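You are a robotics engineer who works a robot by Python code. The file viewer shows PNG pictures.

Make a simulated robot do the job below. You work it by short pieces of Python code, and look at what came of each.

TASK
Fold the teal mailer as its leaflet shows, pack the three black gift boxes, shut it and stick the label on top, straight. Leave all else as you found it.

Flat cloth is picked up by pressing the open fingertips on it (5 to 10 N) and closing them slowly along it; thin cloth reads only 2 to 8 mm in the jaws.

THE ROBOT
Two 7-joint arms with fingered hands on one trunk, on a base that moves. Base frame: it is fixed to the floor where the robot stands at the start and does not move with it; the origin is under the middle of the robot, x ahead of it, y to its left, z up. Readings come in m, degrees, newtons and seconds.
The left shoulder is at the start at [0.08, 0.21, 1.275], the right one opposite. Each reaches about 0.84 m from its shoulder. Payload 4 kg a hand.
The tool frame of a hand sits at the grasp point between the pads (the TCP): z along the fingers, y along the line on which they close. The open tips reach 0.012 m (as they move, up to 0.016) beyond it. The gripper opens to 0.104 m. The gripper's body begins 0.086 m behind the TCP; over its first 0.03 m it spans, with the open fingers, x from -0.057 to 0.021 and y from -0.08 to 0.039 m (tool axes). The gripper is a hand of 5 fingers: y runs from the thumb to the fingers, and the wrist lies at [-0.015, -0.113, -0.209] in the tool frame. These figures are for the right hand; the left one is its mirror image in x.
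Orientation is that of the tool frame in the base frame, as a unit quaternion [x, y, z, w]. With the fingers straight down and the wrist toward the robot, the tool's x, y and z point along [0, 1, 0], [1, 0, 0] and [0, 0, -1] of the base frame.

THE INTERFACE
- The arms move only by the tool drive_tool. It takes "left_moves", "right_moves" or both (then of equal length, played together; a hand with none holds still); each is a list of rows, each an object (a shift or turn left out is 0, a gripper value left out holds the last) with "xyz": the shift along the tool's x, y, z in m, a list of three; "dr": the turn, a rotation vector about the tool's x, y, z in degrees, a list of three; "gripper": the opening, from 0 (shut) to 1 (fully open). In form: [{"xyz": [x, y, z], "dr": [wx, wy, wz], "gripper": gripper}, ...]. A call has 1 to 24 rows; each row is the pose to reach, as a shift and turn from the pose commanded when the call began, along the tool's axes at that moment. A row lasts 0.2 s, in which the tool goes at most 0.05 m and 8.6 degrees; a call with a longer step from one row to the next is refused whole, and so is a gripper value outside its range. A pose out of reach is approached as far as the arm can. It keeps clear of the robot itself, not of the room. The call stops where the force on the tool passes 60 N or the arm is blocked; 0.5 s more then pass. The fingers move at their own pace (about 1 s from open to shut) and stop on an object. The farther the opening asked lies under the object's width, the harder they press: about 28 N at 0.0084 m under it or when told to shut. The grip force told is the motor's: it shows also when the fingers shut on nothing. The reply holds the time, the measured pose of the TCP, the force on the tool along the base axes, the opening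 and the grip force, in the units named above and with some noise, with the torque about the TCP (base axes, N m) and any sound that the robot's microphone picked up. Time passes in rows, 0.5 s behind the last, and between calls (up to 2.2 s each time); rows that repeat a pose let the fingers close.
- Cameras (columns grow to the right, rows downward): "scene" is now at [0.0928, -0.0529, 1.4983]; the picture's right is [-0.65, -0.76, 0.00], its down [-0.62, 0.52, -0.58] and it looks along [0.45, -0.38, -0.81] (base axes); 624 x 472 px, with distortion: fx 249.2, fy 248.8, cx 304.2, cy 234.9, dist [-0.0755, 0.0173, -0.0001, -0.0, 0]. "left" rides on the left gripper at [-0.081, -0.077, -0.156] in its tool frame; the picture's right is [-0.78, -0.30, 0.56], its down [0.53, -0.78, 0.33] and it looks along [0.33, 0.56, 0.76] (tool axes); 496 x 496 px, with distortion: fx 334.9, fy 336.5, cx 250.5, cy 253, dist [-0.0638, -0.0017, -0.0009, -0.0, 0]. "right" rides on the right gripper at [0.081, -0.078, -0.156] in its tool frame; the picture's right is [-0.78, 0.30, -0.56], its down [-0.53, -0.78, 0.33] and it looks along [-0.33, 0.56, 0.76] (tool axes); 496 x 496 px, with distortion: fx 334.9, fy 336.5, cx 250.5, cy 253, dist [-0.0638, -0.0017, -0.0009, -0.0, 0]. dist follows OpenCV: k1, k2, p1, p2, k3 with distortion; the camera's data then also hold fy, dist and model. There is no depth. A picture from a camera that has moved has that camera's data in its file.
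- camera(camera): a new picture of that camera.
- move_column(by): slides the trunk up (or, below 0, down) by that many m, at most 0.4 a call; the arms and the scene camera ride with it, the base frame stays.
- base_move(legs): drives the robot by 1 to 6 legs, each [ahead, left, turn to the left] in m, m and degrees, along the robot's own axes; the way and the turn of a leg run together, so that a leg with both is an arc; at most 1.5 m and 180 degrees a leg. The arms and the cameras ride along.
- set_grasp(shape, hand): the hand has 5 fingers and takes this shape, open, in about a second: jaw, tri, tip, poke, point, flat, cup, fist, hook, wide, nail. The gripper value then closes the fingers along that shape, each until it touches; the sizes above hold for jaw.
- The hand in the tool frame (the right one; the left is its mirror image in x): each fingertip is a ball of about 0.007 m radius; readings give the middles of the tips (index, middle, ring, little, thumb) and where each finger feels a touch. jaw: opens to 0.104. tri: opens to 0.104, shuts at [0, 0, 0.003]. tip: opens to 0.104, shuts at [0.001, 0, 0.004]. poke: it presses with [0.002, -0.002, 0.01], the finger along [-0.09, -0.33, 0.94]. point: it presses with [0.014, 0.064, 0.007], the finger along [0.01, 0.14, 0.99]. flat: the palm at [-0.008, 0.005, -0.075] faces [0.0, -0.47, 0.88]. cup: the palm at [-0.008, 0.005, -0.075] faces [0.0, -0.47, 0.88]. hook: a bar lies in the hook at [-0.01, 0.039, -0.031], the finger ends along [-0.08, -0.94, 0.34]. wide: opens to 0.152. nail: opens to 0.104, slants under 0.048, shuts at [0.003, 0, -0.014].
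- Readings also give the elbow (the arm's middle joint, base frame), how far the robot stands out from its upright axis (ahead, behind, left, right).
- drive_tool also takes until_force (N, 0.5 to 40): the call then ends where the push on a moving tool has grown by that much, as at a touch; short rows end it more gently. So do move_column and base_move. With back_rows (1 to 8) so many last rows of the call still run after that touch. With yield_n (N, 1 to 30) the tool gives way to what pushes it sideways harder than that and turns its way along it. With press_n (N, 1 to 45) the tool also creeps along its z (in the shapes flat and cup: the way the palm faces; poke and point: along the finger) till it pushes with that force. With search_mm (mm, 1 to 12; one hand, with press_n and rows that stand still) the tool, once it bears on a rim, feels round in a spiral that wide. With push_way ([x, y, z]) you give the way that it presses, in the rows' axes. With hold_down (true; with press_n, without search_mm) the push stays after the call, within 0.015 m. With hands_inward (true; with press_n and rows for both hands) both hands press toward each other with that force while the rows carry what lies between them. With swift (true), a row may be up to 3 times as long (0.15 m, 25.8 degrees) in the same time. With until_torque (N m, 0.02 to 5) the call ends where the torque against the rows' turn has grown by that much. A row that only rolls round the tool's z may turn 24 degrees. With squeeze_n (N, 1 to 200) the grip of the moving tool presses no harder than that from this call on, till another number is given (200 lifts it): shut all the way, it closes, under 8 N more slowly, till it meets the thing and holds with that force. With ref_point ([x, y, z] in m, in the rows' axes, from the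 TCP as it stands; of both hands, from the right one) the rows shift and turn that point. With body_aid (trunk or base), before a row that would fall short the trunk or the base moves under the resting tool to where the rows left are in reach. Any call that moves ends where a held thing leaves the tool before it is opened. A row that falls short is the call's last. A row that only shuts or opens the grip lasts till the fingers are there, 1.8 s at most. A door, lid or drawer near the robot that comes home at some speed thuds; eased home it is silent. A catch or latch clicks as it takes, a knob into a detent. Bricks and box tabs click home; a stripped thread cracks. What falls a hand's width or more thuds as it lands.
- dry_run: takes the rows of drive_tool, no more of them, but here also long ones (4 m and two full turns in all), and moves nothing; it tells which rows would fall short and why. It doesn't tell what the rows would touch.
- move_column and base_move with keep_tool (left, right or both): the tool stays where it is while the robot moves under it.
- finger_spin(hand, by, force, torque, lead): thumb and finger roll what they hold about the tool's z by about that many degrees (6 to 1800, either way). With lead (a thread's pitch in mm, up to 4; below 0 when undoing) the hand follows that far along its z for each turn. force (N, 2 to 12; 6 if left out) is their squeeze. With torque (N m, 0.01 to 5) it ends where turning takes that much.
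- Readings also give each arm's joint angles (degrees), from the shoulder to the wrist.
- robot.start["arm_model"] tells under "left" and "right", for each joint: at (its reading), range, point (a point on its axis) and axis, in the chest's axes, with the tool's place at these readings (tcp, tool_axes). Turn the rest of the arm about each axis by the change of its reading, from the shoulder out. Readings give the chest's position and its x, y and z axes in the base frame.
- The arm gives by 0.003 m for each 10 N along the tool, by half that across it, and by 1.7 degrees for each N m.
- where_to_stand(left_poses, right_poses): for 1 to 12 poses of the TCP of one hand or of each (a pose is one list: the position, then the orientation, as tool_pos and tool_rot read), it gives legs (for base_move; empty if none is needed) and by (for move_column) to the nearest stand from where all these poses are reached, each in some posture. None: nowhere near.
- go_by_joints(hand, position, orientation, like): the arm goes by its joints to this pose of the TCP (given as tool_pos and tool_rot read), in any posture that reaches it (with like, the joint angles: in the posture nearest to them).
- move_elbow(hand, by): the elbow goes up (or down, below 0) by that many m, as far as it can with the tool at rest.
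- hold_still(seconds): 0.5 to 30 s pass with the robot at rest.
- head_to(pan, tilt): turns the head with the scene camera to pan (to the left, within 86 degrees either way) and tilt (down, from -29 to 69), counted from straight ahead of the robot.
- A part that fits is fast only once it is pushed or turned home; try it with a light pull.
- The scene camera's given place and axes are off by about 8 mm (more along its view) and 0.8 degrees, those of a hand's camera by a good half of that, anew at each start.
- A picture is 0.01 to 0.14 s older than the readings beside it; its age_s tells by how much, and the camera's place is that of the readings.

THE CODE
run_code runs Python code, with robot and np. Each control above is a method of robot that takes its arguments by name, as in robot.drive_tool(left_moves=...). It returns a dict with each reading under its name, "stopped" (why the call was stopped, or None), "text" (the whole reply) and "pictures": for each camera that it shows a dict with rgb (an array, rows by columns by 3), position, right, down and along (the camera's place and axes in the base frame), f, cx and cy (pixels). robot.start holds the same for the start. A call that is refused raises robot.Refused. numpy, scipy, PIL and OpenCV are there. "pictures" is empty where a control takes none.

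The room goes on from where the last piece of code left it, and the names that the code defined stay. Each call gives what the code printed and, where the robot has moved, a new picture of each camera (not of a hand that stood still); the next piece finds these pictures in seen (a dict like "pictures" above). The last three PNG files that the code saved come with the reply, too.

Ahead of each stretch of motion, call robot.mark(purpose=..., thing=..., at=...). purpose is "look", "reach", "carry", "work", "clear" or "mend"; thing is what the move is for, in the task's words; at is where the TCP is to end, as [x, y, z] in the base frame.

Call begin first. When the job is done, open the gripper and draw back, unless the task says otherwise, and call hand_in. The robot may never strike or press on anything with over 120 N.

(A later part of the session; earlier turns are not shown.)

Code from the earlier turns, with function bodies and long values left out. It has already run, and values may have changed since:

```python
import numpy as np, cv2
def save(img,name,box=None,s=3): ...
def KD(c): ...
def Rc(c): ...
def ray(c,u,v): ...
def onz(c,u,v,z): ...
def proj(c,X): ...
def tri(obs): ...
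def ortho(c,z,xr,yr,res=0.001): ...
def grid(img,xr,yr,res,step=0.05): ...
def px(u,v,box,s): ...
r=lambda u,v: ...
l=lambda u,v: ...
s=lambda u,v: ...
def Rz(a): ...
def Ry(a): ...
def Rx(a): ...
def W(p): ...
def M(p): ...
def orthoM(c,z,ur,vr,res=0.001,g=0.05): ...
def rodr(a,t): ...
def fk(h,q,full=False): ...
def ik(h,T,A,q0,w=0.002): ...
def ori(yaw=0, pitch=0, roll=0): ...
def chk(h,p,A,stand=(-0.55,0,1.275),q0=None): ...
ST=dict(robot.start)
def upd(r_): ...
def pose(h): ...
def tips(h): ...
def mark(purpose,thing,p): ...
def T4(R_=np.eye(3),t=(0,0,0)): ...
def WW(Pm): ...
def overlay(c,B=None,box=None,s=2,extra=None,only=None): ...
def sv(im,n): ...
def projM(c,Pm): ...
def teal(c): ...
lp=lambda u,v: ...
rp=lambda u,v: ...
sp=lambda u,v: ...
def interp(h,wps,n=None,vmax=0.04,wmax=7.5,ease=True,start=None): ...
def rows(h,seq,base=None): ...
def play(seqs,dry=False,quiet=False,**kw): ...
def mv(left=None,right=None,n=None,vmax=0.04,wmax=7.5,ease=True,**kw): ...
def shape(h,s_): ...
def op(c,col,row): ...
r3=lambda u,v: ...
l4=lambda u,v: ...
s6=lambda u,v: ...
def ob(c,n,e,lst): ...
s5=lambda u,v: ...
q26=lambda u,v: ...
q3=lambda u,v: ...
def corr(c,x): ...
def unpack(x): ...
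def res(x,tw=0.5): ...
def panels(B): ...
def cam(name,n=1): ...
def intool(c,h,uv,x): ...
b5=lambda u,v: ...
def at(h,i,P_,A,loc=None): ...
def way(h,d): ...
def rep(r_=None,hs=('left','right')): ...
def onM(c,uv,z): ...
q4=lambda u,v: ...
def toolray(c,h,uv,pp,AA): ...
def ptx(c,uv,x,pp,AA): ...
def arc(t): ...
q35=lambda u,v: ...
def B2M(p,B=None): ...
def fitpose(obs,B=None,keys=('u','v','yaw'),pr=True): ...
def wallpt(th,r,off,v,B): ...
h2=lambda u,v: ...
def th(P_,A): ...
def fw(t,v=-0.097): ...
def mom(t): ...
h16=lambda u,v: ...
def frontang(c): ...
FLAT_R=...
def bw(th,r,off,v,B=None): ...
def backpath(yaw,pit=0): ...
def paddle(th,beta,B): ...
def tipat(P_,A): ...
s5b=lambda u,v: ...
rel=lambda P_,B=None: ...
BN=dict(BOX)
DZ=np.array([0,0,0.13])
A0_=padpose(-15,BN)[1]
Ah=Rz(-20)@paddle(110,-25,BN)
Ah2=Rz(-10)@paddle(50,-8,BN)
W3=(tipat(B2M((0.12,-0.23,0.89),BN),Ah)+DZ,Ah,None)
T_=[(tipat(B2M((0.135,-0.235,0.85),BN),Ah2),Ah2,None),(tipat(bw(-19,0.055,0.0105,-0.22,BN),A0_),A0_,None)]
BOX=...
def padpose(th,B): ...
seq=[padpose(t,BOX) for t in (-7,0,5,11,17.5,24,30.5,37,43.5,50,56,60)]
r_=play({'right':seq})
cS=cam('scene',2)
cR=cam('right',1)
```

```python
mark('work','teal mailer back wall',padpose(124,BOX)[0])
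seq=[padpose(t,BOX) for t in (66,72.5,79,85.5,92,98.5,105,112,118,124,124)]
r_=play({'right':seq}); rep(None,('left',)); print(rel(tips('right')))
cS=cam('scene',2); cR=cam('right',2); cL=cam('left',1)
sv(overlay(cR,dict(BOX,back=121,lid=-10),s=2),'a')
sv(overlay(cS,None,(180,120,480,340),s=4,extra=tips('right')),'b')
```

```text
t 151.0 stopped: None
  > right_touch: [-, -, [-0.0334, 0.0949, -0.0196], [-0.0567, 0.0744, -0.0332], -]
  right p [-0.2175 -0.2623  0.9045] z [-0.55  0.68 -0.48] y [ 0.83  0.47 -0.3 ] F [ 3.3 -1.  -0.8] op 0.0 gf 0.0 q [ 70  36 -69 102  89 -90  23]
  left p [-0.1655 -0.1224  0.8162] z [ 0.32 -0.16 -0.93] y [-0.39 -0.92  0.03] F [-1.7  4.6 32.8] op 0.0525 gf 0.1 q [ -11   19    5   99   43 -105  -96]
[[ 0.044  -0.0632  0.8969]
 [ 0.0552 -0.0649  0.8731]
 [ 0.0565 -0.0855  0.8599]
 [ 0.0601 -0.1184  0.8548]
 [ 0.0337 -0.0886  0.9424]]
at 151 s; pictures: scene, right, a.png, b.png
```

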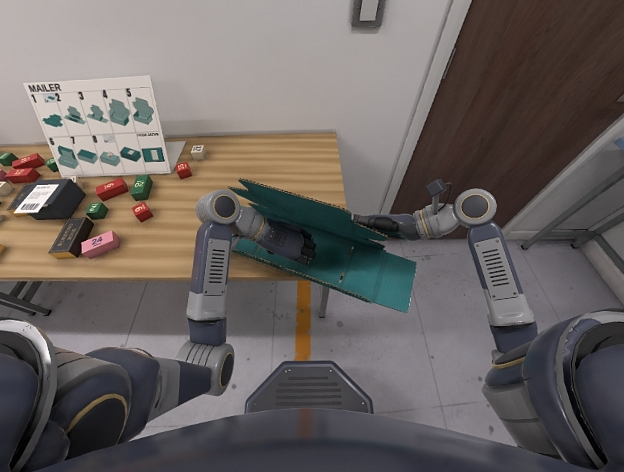

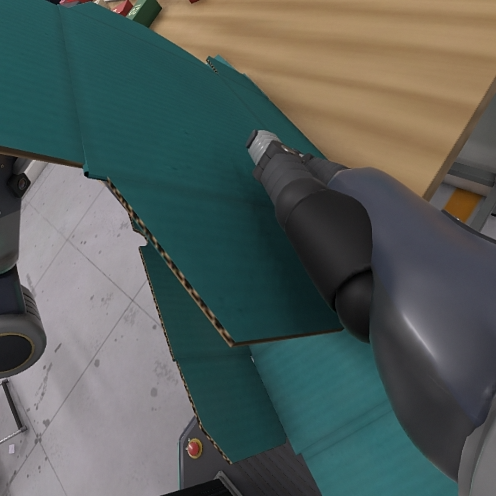

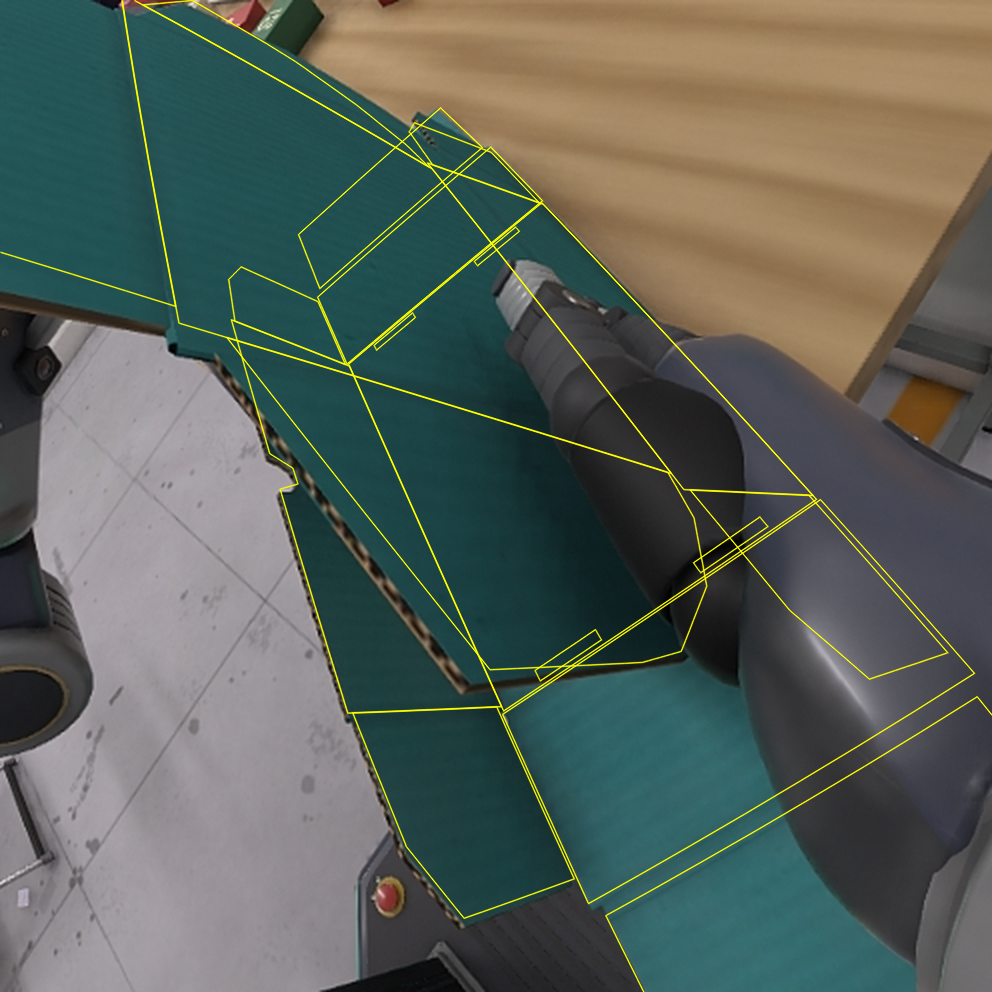

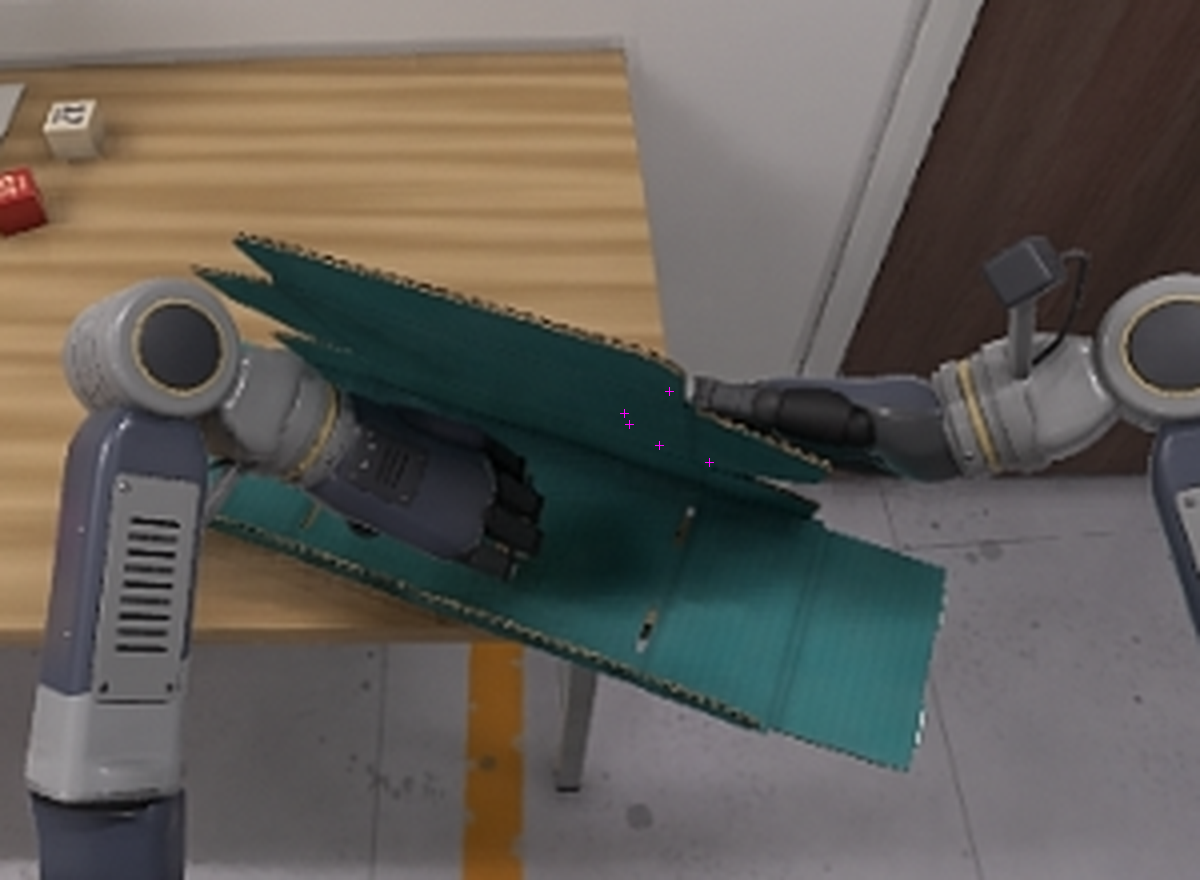

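```python
mark('work','teal mailer back wall',padpose(148,BOX)[0])
seq=[padpose(t,BOX) for t in (129,134,139,144,148)]
r_=play({'right':seq},until_force=8); rep(None,('left',)); tr=rel(tips('right')); print(tr)
def wallang(P_): 
    d=np.array([P_[0]-0.0765,P_[2]-0.8025]); return np.degrees(np.arctan2(d[1],d[0])+np.arcsin(0.01/np.linalg.norm(d))),np.linalg.norm(d)
print([np.round(wallang(t),3) for t in tr[1:4]])
cS=cam('scene',2); cR=cam('right',2); cL=cam('left',1)
sv(overlay(cR,dict(BOX,back=138,lid=-22),s=2),'a')
sv(overlay(cS,None,(180,120,480,340),s=4,extra=tips('right')),'b'); sv(overlay(cL,dict(BOX,back=138,lid=-22),s=1.6),'c')
```

```text
t 152.9 stopped: stopped in row 5 (right hand): the force on the tool changed by as much as was asked; the commanded pose now lies on the row's line, as far along as the tool got
  > right_touch: [-, -, [-0.0344, 0.0967, -0.0203], [-0.0563, 0.074, -0.033], -]
  > stopped in row 5 (right hand): the force on the tool changed by as much as was asked; the commanded pose now lies on the row's line, as far along as the tool got
  right p [-0.2304 -0.2513  0.8929] z [-0.5   0.65 -0.57] y [ 0.86  0.41 -0.29] F [ 5.7 -2.6  3.1] op 0.0 gf 0.1 q [ 73  34 -74 110  81 -89  26]
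  left p [-0.1654 -0.1219  0.8161] z [ 0.32 -0.17 -0.93] y [-0.39 -0.92  0.03] F [-1.5  5.6 33.5] op 0.0526 gf 0.1 q [ -11   19    5   99   43 -105  -97]
[[ 0.0324 -0.0613  0.888 ]
 [ 0.0438 -0.0644  0.8652]
 [ 0.0454 -0.085   0.8518]
 [ 0.0478 -0.1189  0.8497]
 [ 0.0152 -0.0828  0.9335]]
[array([125.668,   0.071]), array([132.164,   0.058]), array([131.693,   0.055])]
at 153 s; pictures: scene, right, a.png, b.png, c.png
```

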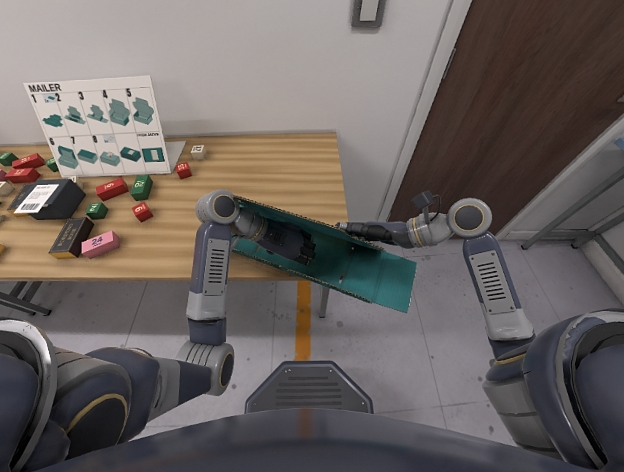

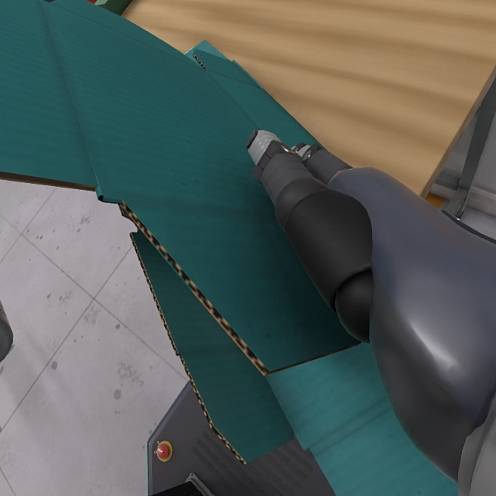

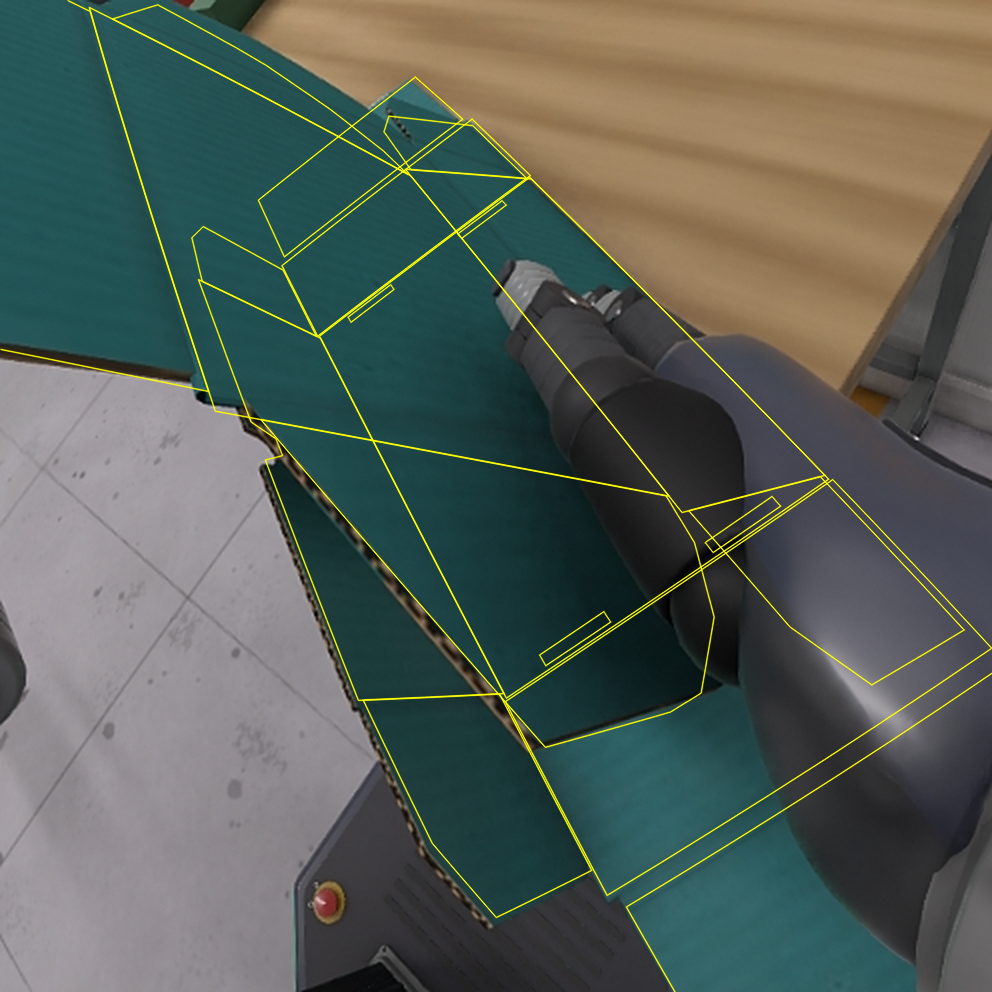

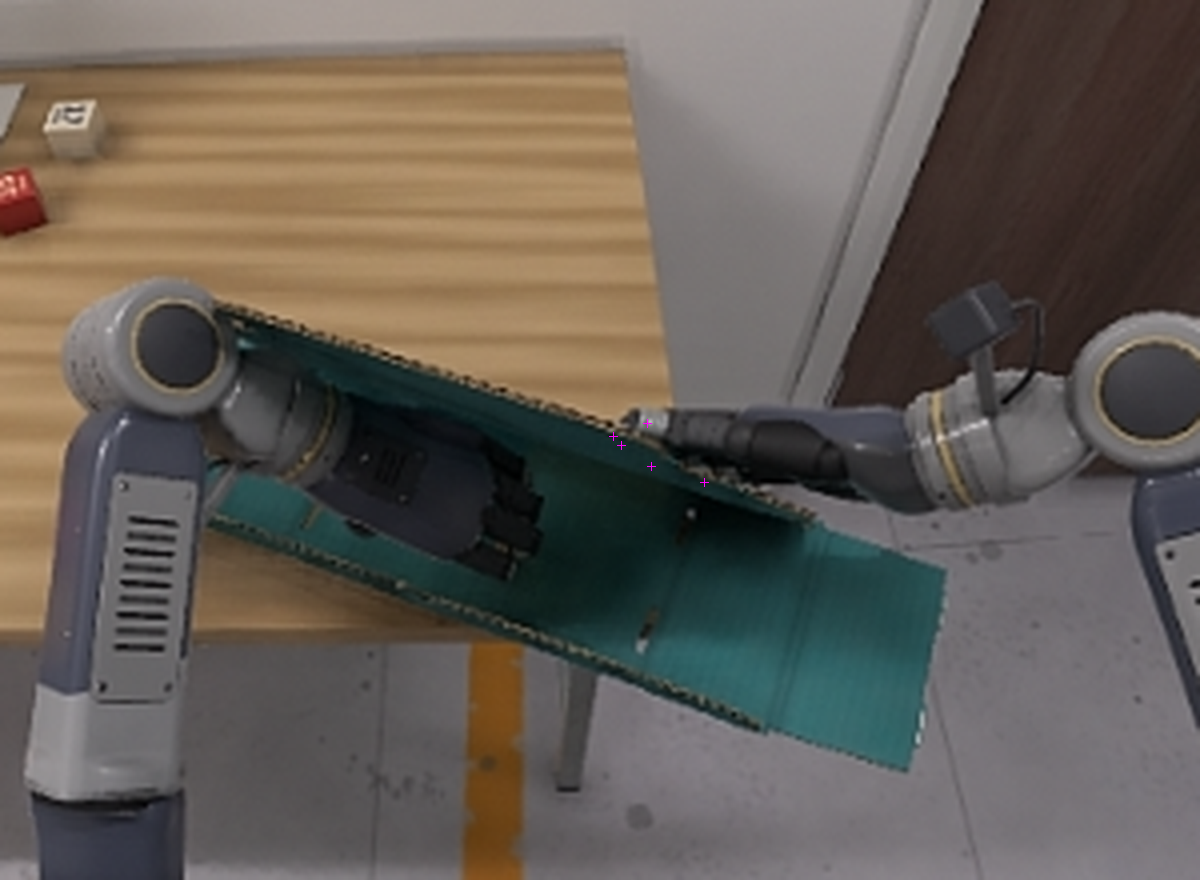

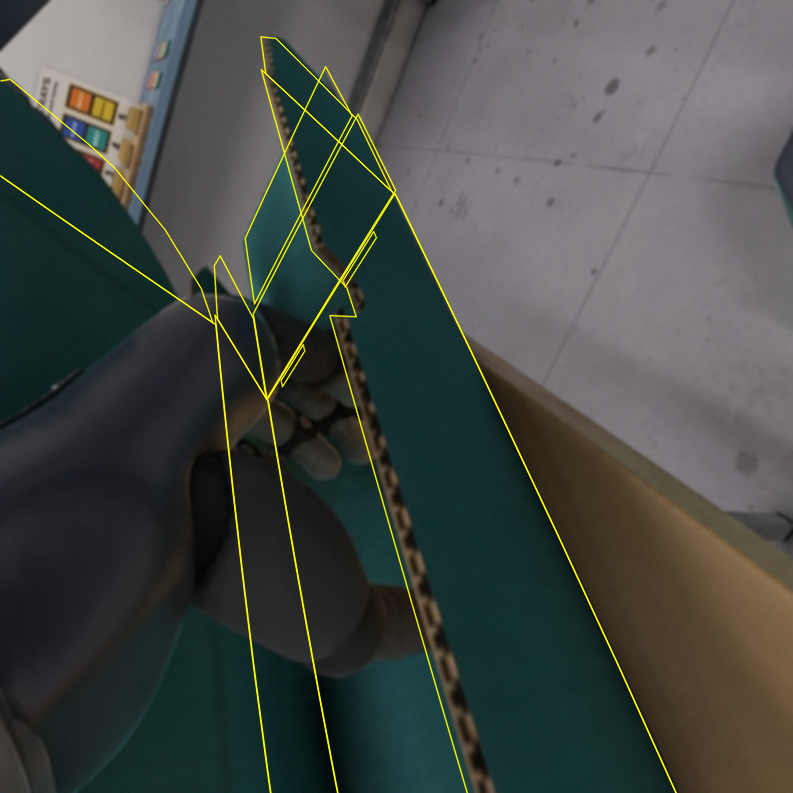

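```python
pr,Ar=pose('right'); d=Rz(BOX['yaw'])@np.array([-0.72,0,-0.69])
r_=play({'right':[(pr+d*0.003*i,Ar,None) for i in (1,2,3)]},until_force=7); tr=rel(tips('right')); print([np.round(wallang(t),3) for t in tr[1:4]])
r_=upd(robot.hold_still(seconds=6)); rep(r_)
cR=cam('right',1); sv(overlay(cR,dict(BOX,back=136,lid=-20),s=1.6),'a')
mark('clear','teal mailer back wall',padpose(62,BOX)[0])
r_=play({'right':[padpose(t,BOX) for t in (144,134,122,110,102,95,88.5,82,75.5,69,62.5)]}); tr=rel(tips('right')); print([np.round(wallang(t),3) for t in tr[1:4]])
cS=cam('scene',2); cR=cam('right',2); cL=cam('left',1)
sv(overlay(cR,dict(BOX,back=76,lid=-5),s=2),'b'); sv(overlay(cS,dict(BOX,back=76,lid=-5),(180,80,480,340),s=4),'c')
```

```text
t 154.2 stopped: None
  > right_touch: [-, -, [-0.0337, 0.0972, -0.021], [-0.0565, 0.0743, -0.034], -]
  right p [-0.2352 -0.2504  0.8907] z [-0.5   0.64 -0.58] y [ 0.86  0.41 -0.29] F [ 8.  -3.7  5.3] op 0.0 gf 0.0 q [ 75  32 -76 111  80 -89  26]
[array([129.939,   0.071]), array([134.622,   0.061]), array([135.473,   0.057])]
t 160.2 stopped: None
  > left_touch: [[-0.0097, 0.0348, 0.0114], -, -, -, [-0.0046, -0.0379, 0.0125]]
  > right_touch: [-, -, [-0.0344, 0.0961, -0.0183], [-0.0563, 0.0741, -0.032], -]
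  left p [-0.1653 -0.1219  0.8167] z [ 0.32 -0.17 -0.93] y [-0.39 -0.92  0.03] F [-1.3  3.8 31.9] op 0.052 gf 0.0 q [ -11   19    5   99   43 -105  -97]
  right p [-0.2367 -0.2483  0.8907] z [-0.5   0.64 -0.58] y [ 0.86  0.41 -0.29] F [ 7.  -4.2  6.1] op 0.0 gf 0.0 q [ 75  32 -76 111  80 -89  26]
t 162.8 stopped: None
  right p [-0.1328 -0.3251  0.9095] z [-0.57  0.74  0.36] y [ 0.64  0.67 -0.37] F [ 0.3  0.2 -0.8] op 0.0 gf 0.0 q [  48   42  -56   48  125 -104   18]
[array([55.633,  0.068]), array([57.013,  0.048]), array([53.428,  0.033])]
at 163 s; pictures: scene, right, a.png, b.png, c.png
```

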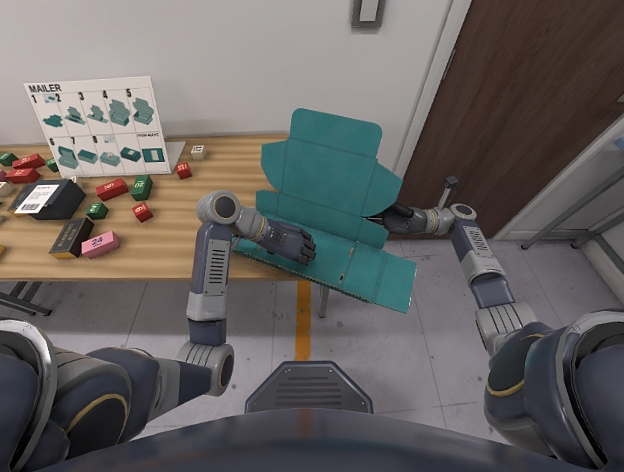

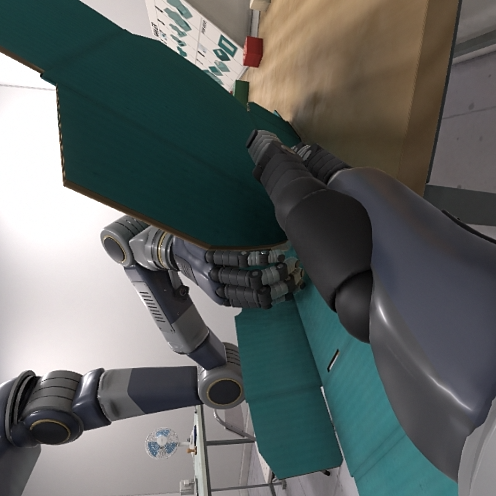

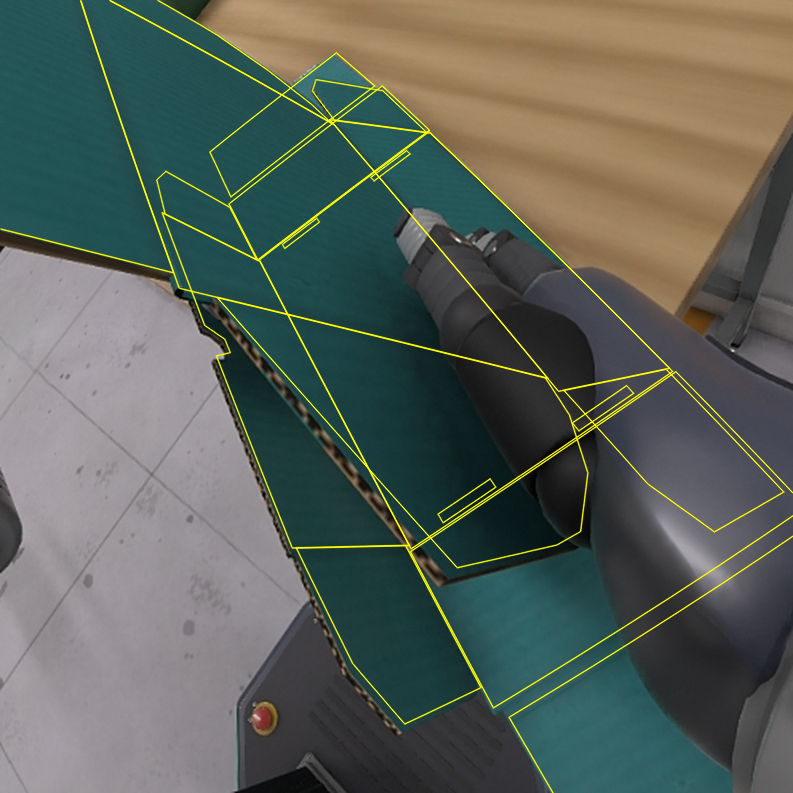

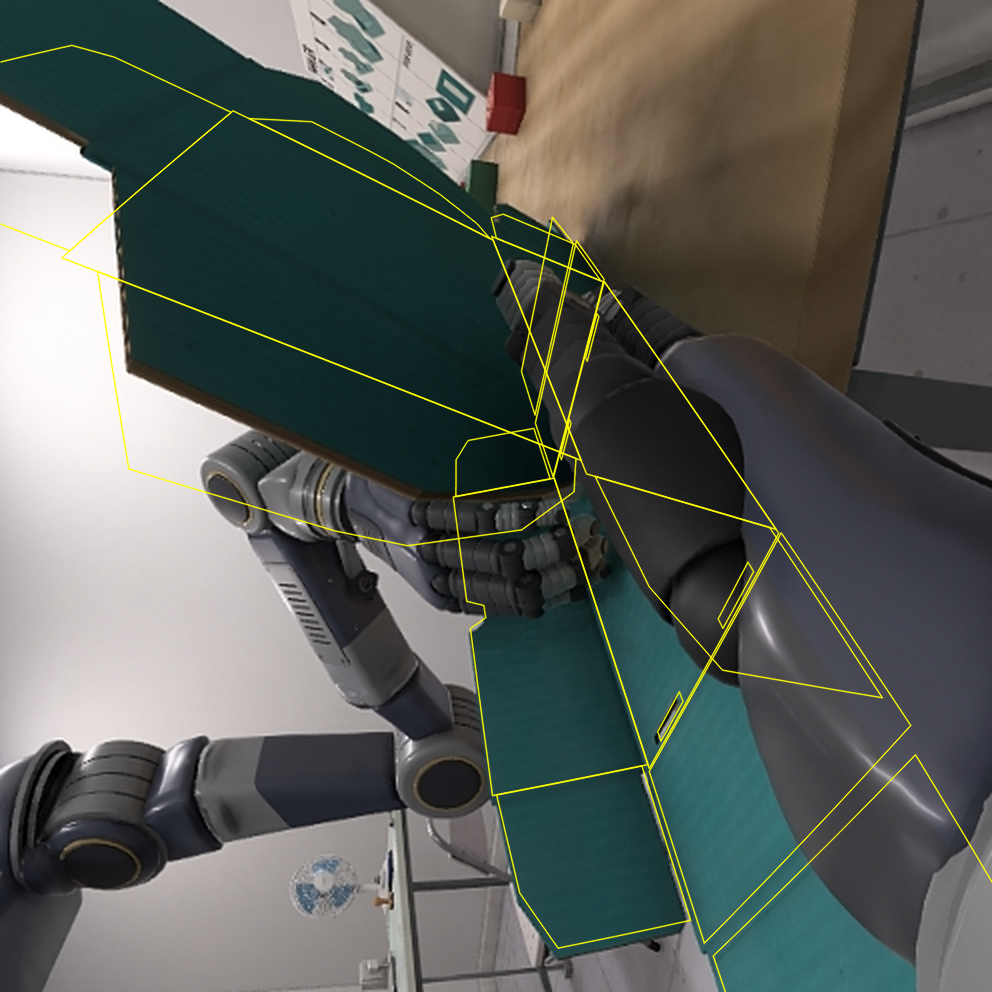

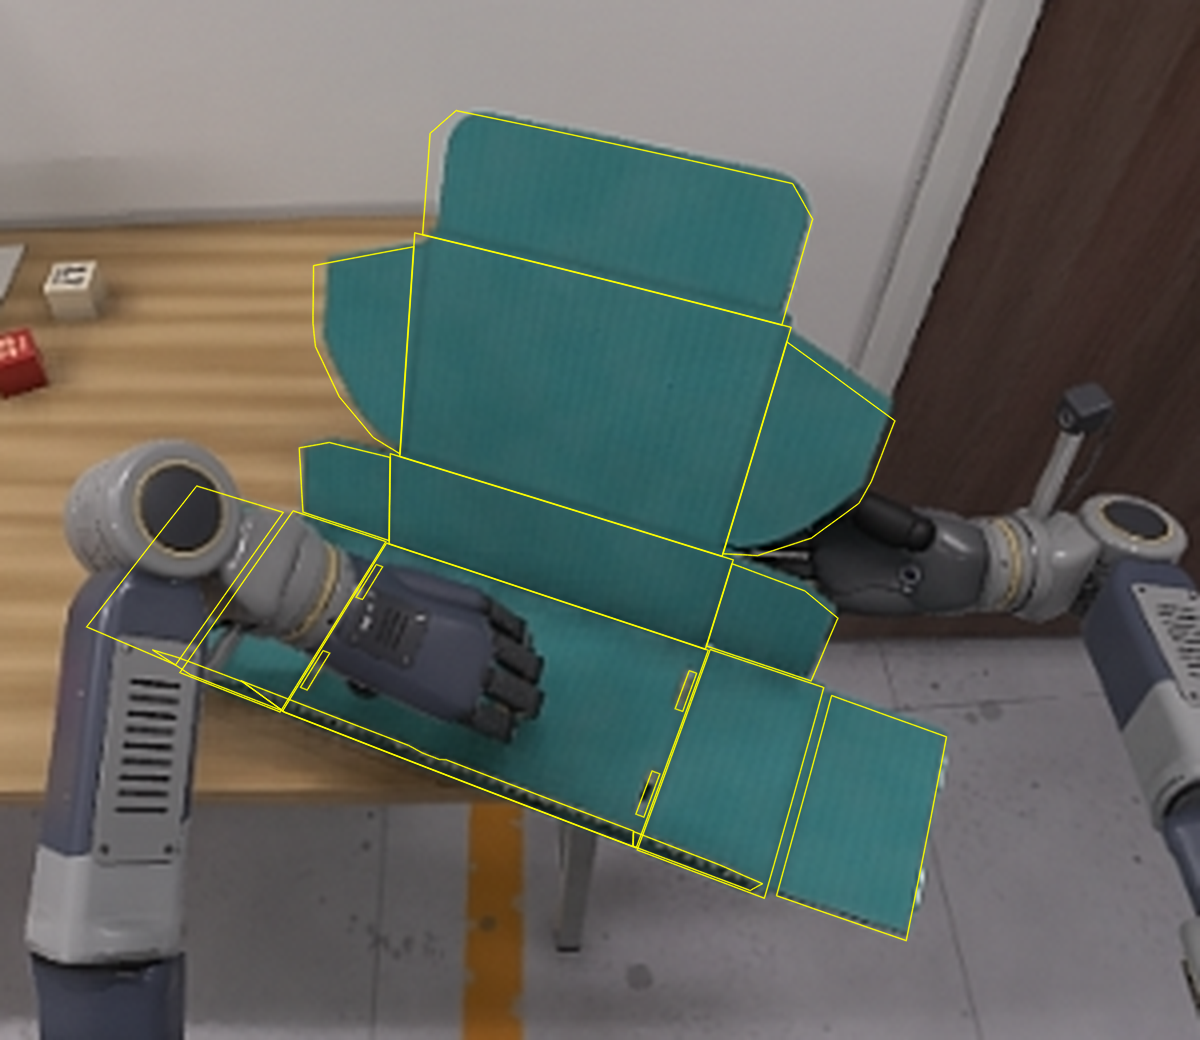

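```python
s4=lambda u,v:px(u,v,(180,80),4)
BOX=fitpose([(cR,h2(84,152),'lid',3),(cR,h2(129,370),'fr',5),(cR,h2(420,494),'fr',4),(cR,h2(497,204),'ebl',2),(cS,s4(791,315),'lid',3),(cS,s4(426,232),'lid',2),(cS,s4(893,403),'fr',5),(cS,s4(327,259),'fl',5),(cS,s4(839,612),'ebr',2),(cS,s4(300,446),'ebl',2),(cS,s4(733,557),'back',3)],dict(BOX,back=74,lid=-8),keys=('back','lid','fr','fl'))
sv(overlay(cR,BOX,s=1.8),'b')
```

```text
{'back': np.float64(71.2287), 'lid': np.float64(-7.7363), 'fr': np.float64(0.6325), 'fl': np.float64(4.0771)} res [  0.6   0.2  13.8   0.9 -27.1 -12.1   4.5   1.4   1.5  -0.2   1.7  -2.
   0.8   1.   -0.1  -0.2  -0.2   0.3   0.6  -0.4   0.5  -0.8]
at 163 s; pictures: b.png
```

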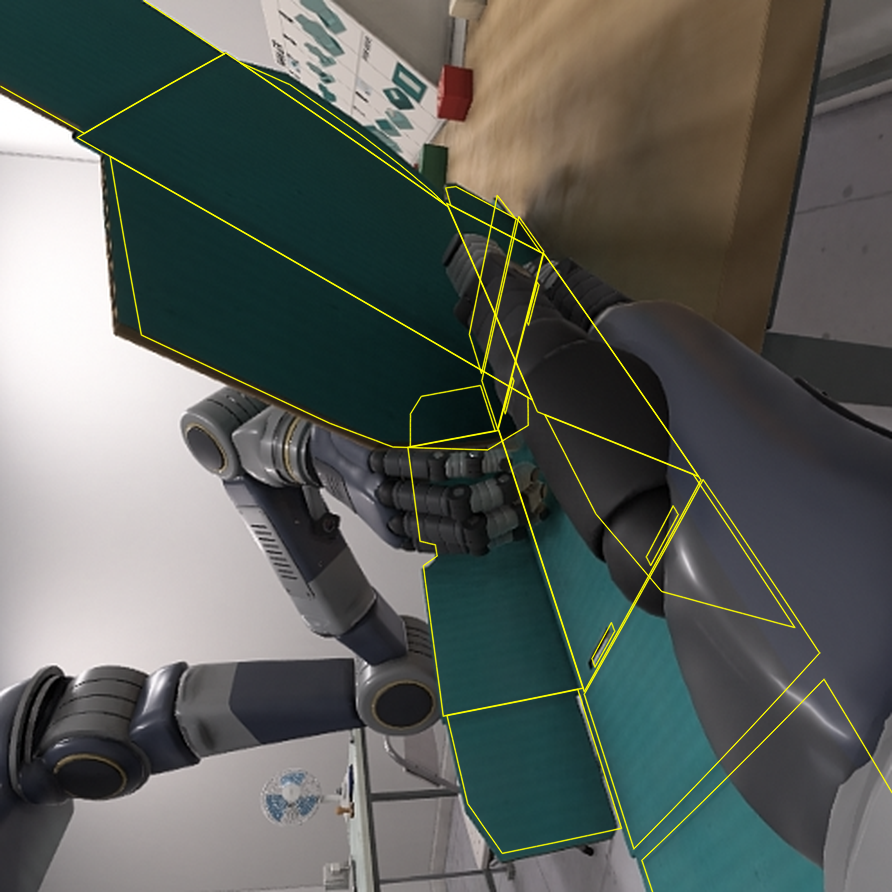

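```python
BOX['fr']=0; BOX['fl']=0
def earpt(which,phi,h,d,off=0.0105,B=None):
    """which: 'bl','br','fl','fr'; ball centre on the outer face of that ear"""
    B=BOX if B is None else B
    su=1 if which[0]=='b' else -1; sg=1 if which[1]=='l' else -1
    t=np.radians(B['back'] if su>0 else B['front']); f=np.radians(phi)
    er=np.array([su*np.cos(t),0,np.sin(t)]); n=np.array([-su*np.sin(t),0,np.cos(t)]); ev=np.array([0,sg,0.])
    P_=np.array([su*0.0765,sg*0.1196,0.8025])+h*er+d*(np.cos(f)*ev+np.sin(f)*n)+off*(-np.cos(f)*n+np.sin(f)*ev)
    return B2M(P_,B)
Ae=paddle(80,-30,BOX)
def ep(phi): return earpt('br',phi,np.interp(phi,[0,130],[0.046,0.042]),np.interp(phi,[0,130],[0.056,0.052]))-Ae@FLAT_R[1],Ae,None
mark('reach','teal mailer ear',ep(-15)[0])
pr,Ar=pose('right')
w0=(pr+Rz(BOX['yaw'])@np.array([0.004,-0.06,0.0]),paddle(66,-15,BOX))
r_=mv(right=[w0,ep(-16)],dry=True)
seq=[ep(f) for f in (-6,8,26,46,66,86,104,118,128)]
print(np.round([rel(s_[0]+FLAT_R@s_[1].T) for s_ in (ep(-16),ep(26),ep(128))],3))
r2=play({'right':seq},dry=True)
if r_['text'].startswith('every') and r2['text'].startswith('every'):
    mv(right=[w0,ep(-16)],quiet=True)
    mark('work','teal mailer ear',seq[-1][0])
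    r_=play({'right':seq}); cS=cam('scene',2); cR=cam('right',1)
    sv(overlay(cS,dict(BOX,ebr=125),(260,140,480,320),s=5,extra=tips('right'),only=['back','ebr','floor']),'a'); sv(overlay(cR,dict(BOX,ebr=125),s=1.6),'b')
```

```text
DRY 6 every row is in reach
right fingertips at the last pose, as now bent (base frame): [[0.387, -0.701, 0.861], [0.383, -0.701, 0.836], [0.366, -0.714, 0.823], [0.346, -0.738, 0.816], [0.377, -0.727, 0.908]]
[[[ 0.12  -0.169  0.861]
  [ 0.115 -0.171  0.838]
  [ 0.113 -0.189  0.824]
  [ 0.113 -0.22   0.819]
  [ 0.134 -0.192  0.911]]

 [[ 0.082 -0.172  0.873]
  [ 0.077 -0.174  0.85 ]
  [ 0.075 -0.193  0.836]
  [ 0.075 -0.223  0.832]
  [ 0.095 -0.196  0.923]]

 [[ 0.05  -0.094  0.881]
  [ 0.045 -0.096  0.858]
  [ 0.043 -0.115  0.844]
  [ 0.043 -0.145  0.839]
  [ 0.063 -0.118  0.931]]]
DRY 9 every row is in reach
right fingertips at the last pose, as now bent (base frame): [[0.38, -0.599, 0.881], [0.377, -0.598, 0.856], [0.36, -0.611, 0.843], [0.339, -0.635, 0.836], [0.37, -0.624, 0.928]]
t 167.5 stopped: None
  > right_touch: [-, [-0.0073, 0.113, -0.0168], -, -, -]
  right p [-0.2099 -0.2967  0.9175] z [-0.67  0.73 -0.08] y [ 0.66  0.55 -0.52] F [-0.1 -0.2  0.2] op 0.0 gf 0.1 q [ 68  45 -74  84 112 -95  29]
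at 168 s; pictures: scene, right, a.png, b.png
```

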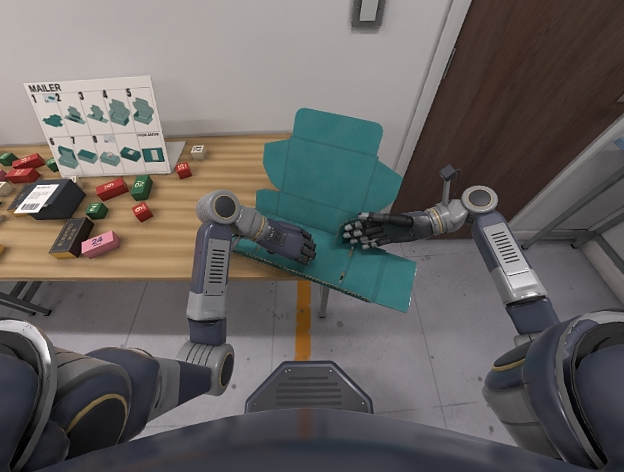

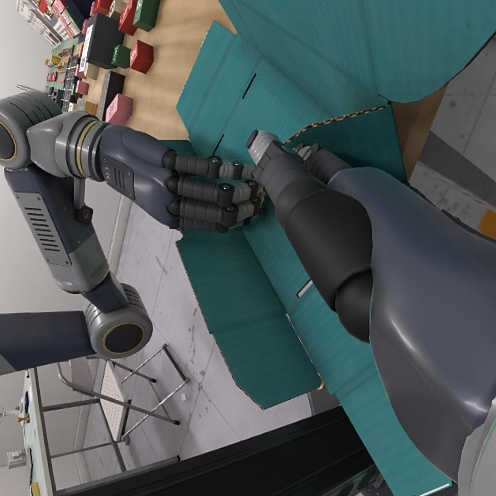

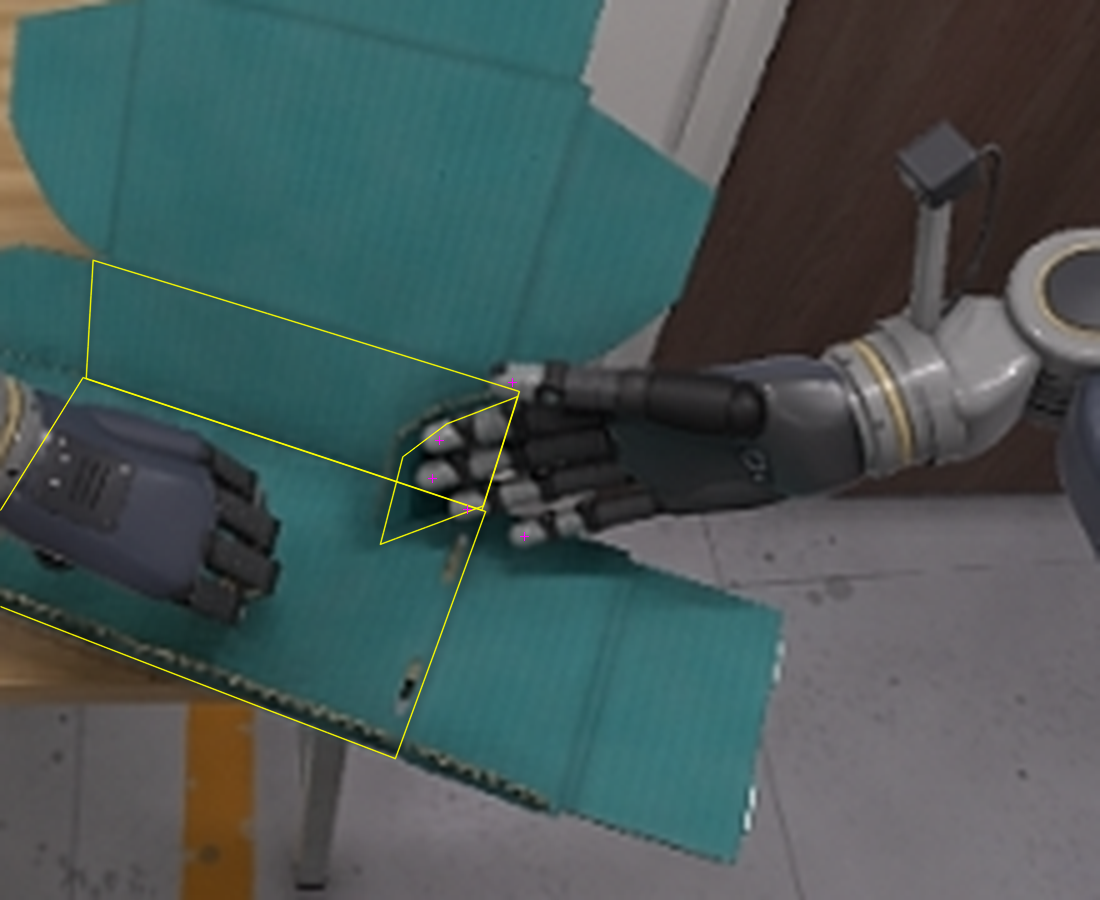

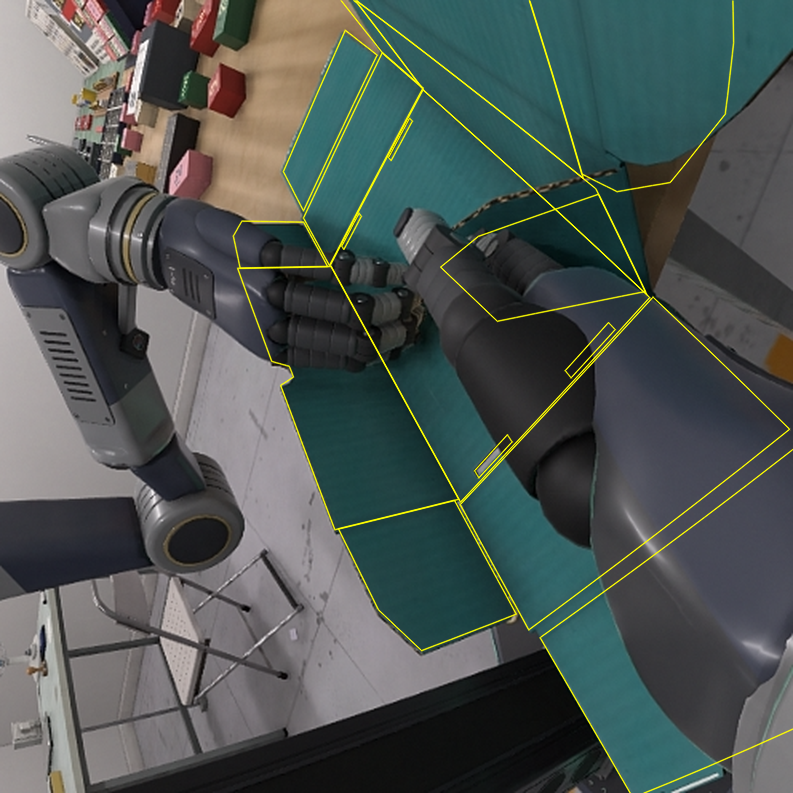

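```python
print(BOX)
print(pose('right'), pose('left'))
c=cam('scene',2); save(c['rgb'],'a.png',None,2) if False else None
```

```text
{'u': np.float64(-0.1404679635065676), 'v': np.float64(-0.15132279904096005), 'yaw': np.float64(-23.24189078414151), 'z': 0.8025, 'front': np.float64(73.16199397009443), 'back': np.float64(71.22867063694865), 'lid': np.float64(-7.736285191492518), 'tuck': 0, 'efl': 0, 'efr': 0, 'ebl': 0, 'ebr': 0, 'ol': 0, 'orr': 0, 'il': 0, 'ir': 0, 'fl': 0, 'fr': 0}
(array([-0.2099, -0.2967,  0.9175]), array([[ 0.3359,  0.6571, -0.6749],
       [ 0.4026,  0.5476,  0.7335],
       [ 0.8515, -0.5181, -0.0806]])) (array([-0.1655, -0.1226,  0.8166]), array([[ 0.8648, -0.3855,  0.3217],
       [-0.3489, -0.9221, -0.167 ],
       [ 0.361 ,  0.0322, -0.932 ]]))
at 168 s; pictures: none, as the robot has not moved
```

```python
mark('work','back-right ear of the mailer',pose('right')[0])
r_=upd(robot.hold_still(seconds=4)); rep(r_)
c=cam('scene',2); sv(c['rgb'],'a') 
mark('clear','back-right ear of the mailer',ep(55)[0])
r_=play({'right':[ep(x) for x in (120,108,94,80,66,55)]})
c=cam('scene',3); sv(overlay(c,dict(BOX,ebr=75),(150,100,550,472),2.5,only=['back','ebr','front','efr','floor']),'b')
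print(list(panels(BOX).keys()))
```

```text
t 172.1 stopped: None
  > left_touch: [[-0.01, 0.0345, 0.012], -, -, -, [-0.0038, -0.0377, 0.0114]]
  > right_touch: [-, [-0.0052, 0.1135, -0.0182], -, -, -]
  left p [-0.1656 -0.123   0.817 ] z [ 0.32 -0.16 -0.93] y [-0.38 -0.92  0.02] F [-1.2  2.7 31.7] op 0.0523 gf 0.1 q [ -11   19    4   99   43 -105  -96]
  right p [-0.2097 -0.2977  0.9177] z [-0.67  0.73 -0.08] y [ 0.66  0.55 -0.52] F [-1.3 -0.4  1.2] op 0.0963 gf 0.1 q [ 67  45 -74  83 112 -95  29]
t 173.8 stopped: None
  right p [-0.2272 -0.3594  0.9168] z [-0.67  0.73 -0.08] y [ 0.66  0.55 -0.52] F [ 0.3  0.7 -0.3] op 0.0963 gf 0.0 q [  74   47  -73   80  113 -103   24]
['floor', 'slot0', 'slot1', 'slot2', 'slot3', 'front', 'back', 'lid', 'tuck', 'efl', 'ebl', 'ol', 'il', 'fl', 'efr', 'ebr', 'orr', 'ir', 'fr']
at 174 s; pictures: scene, right, a.png, b.png
```

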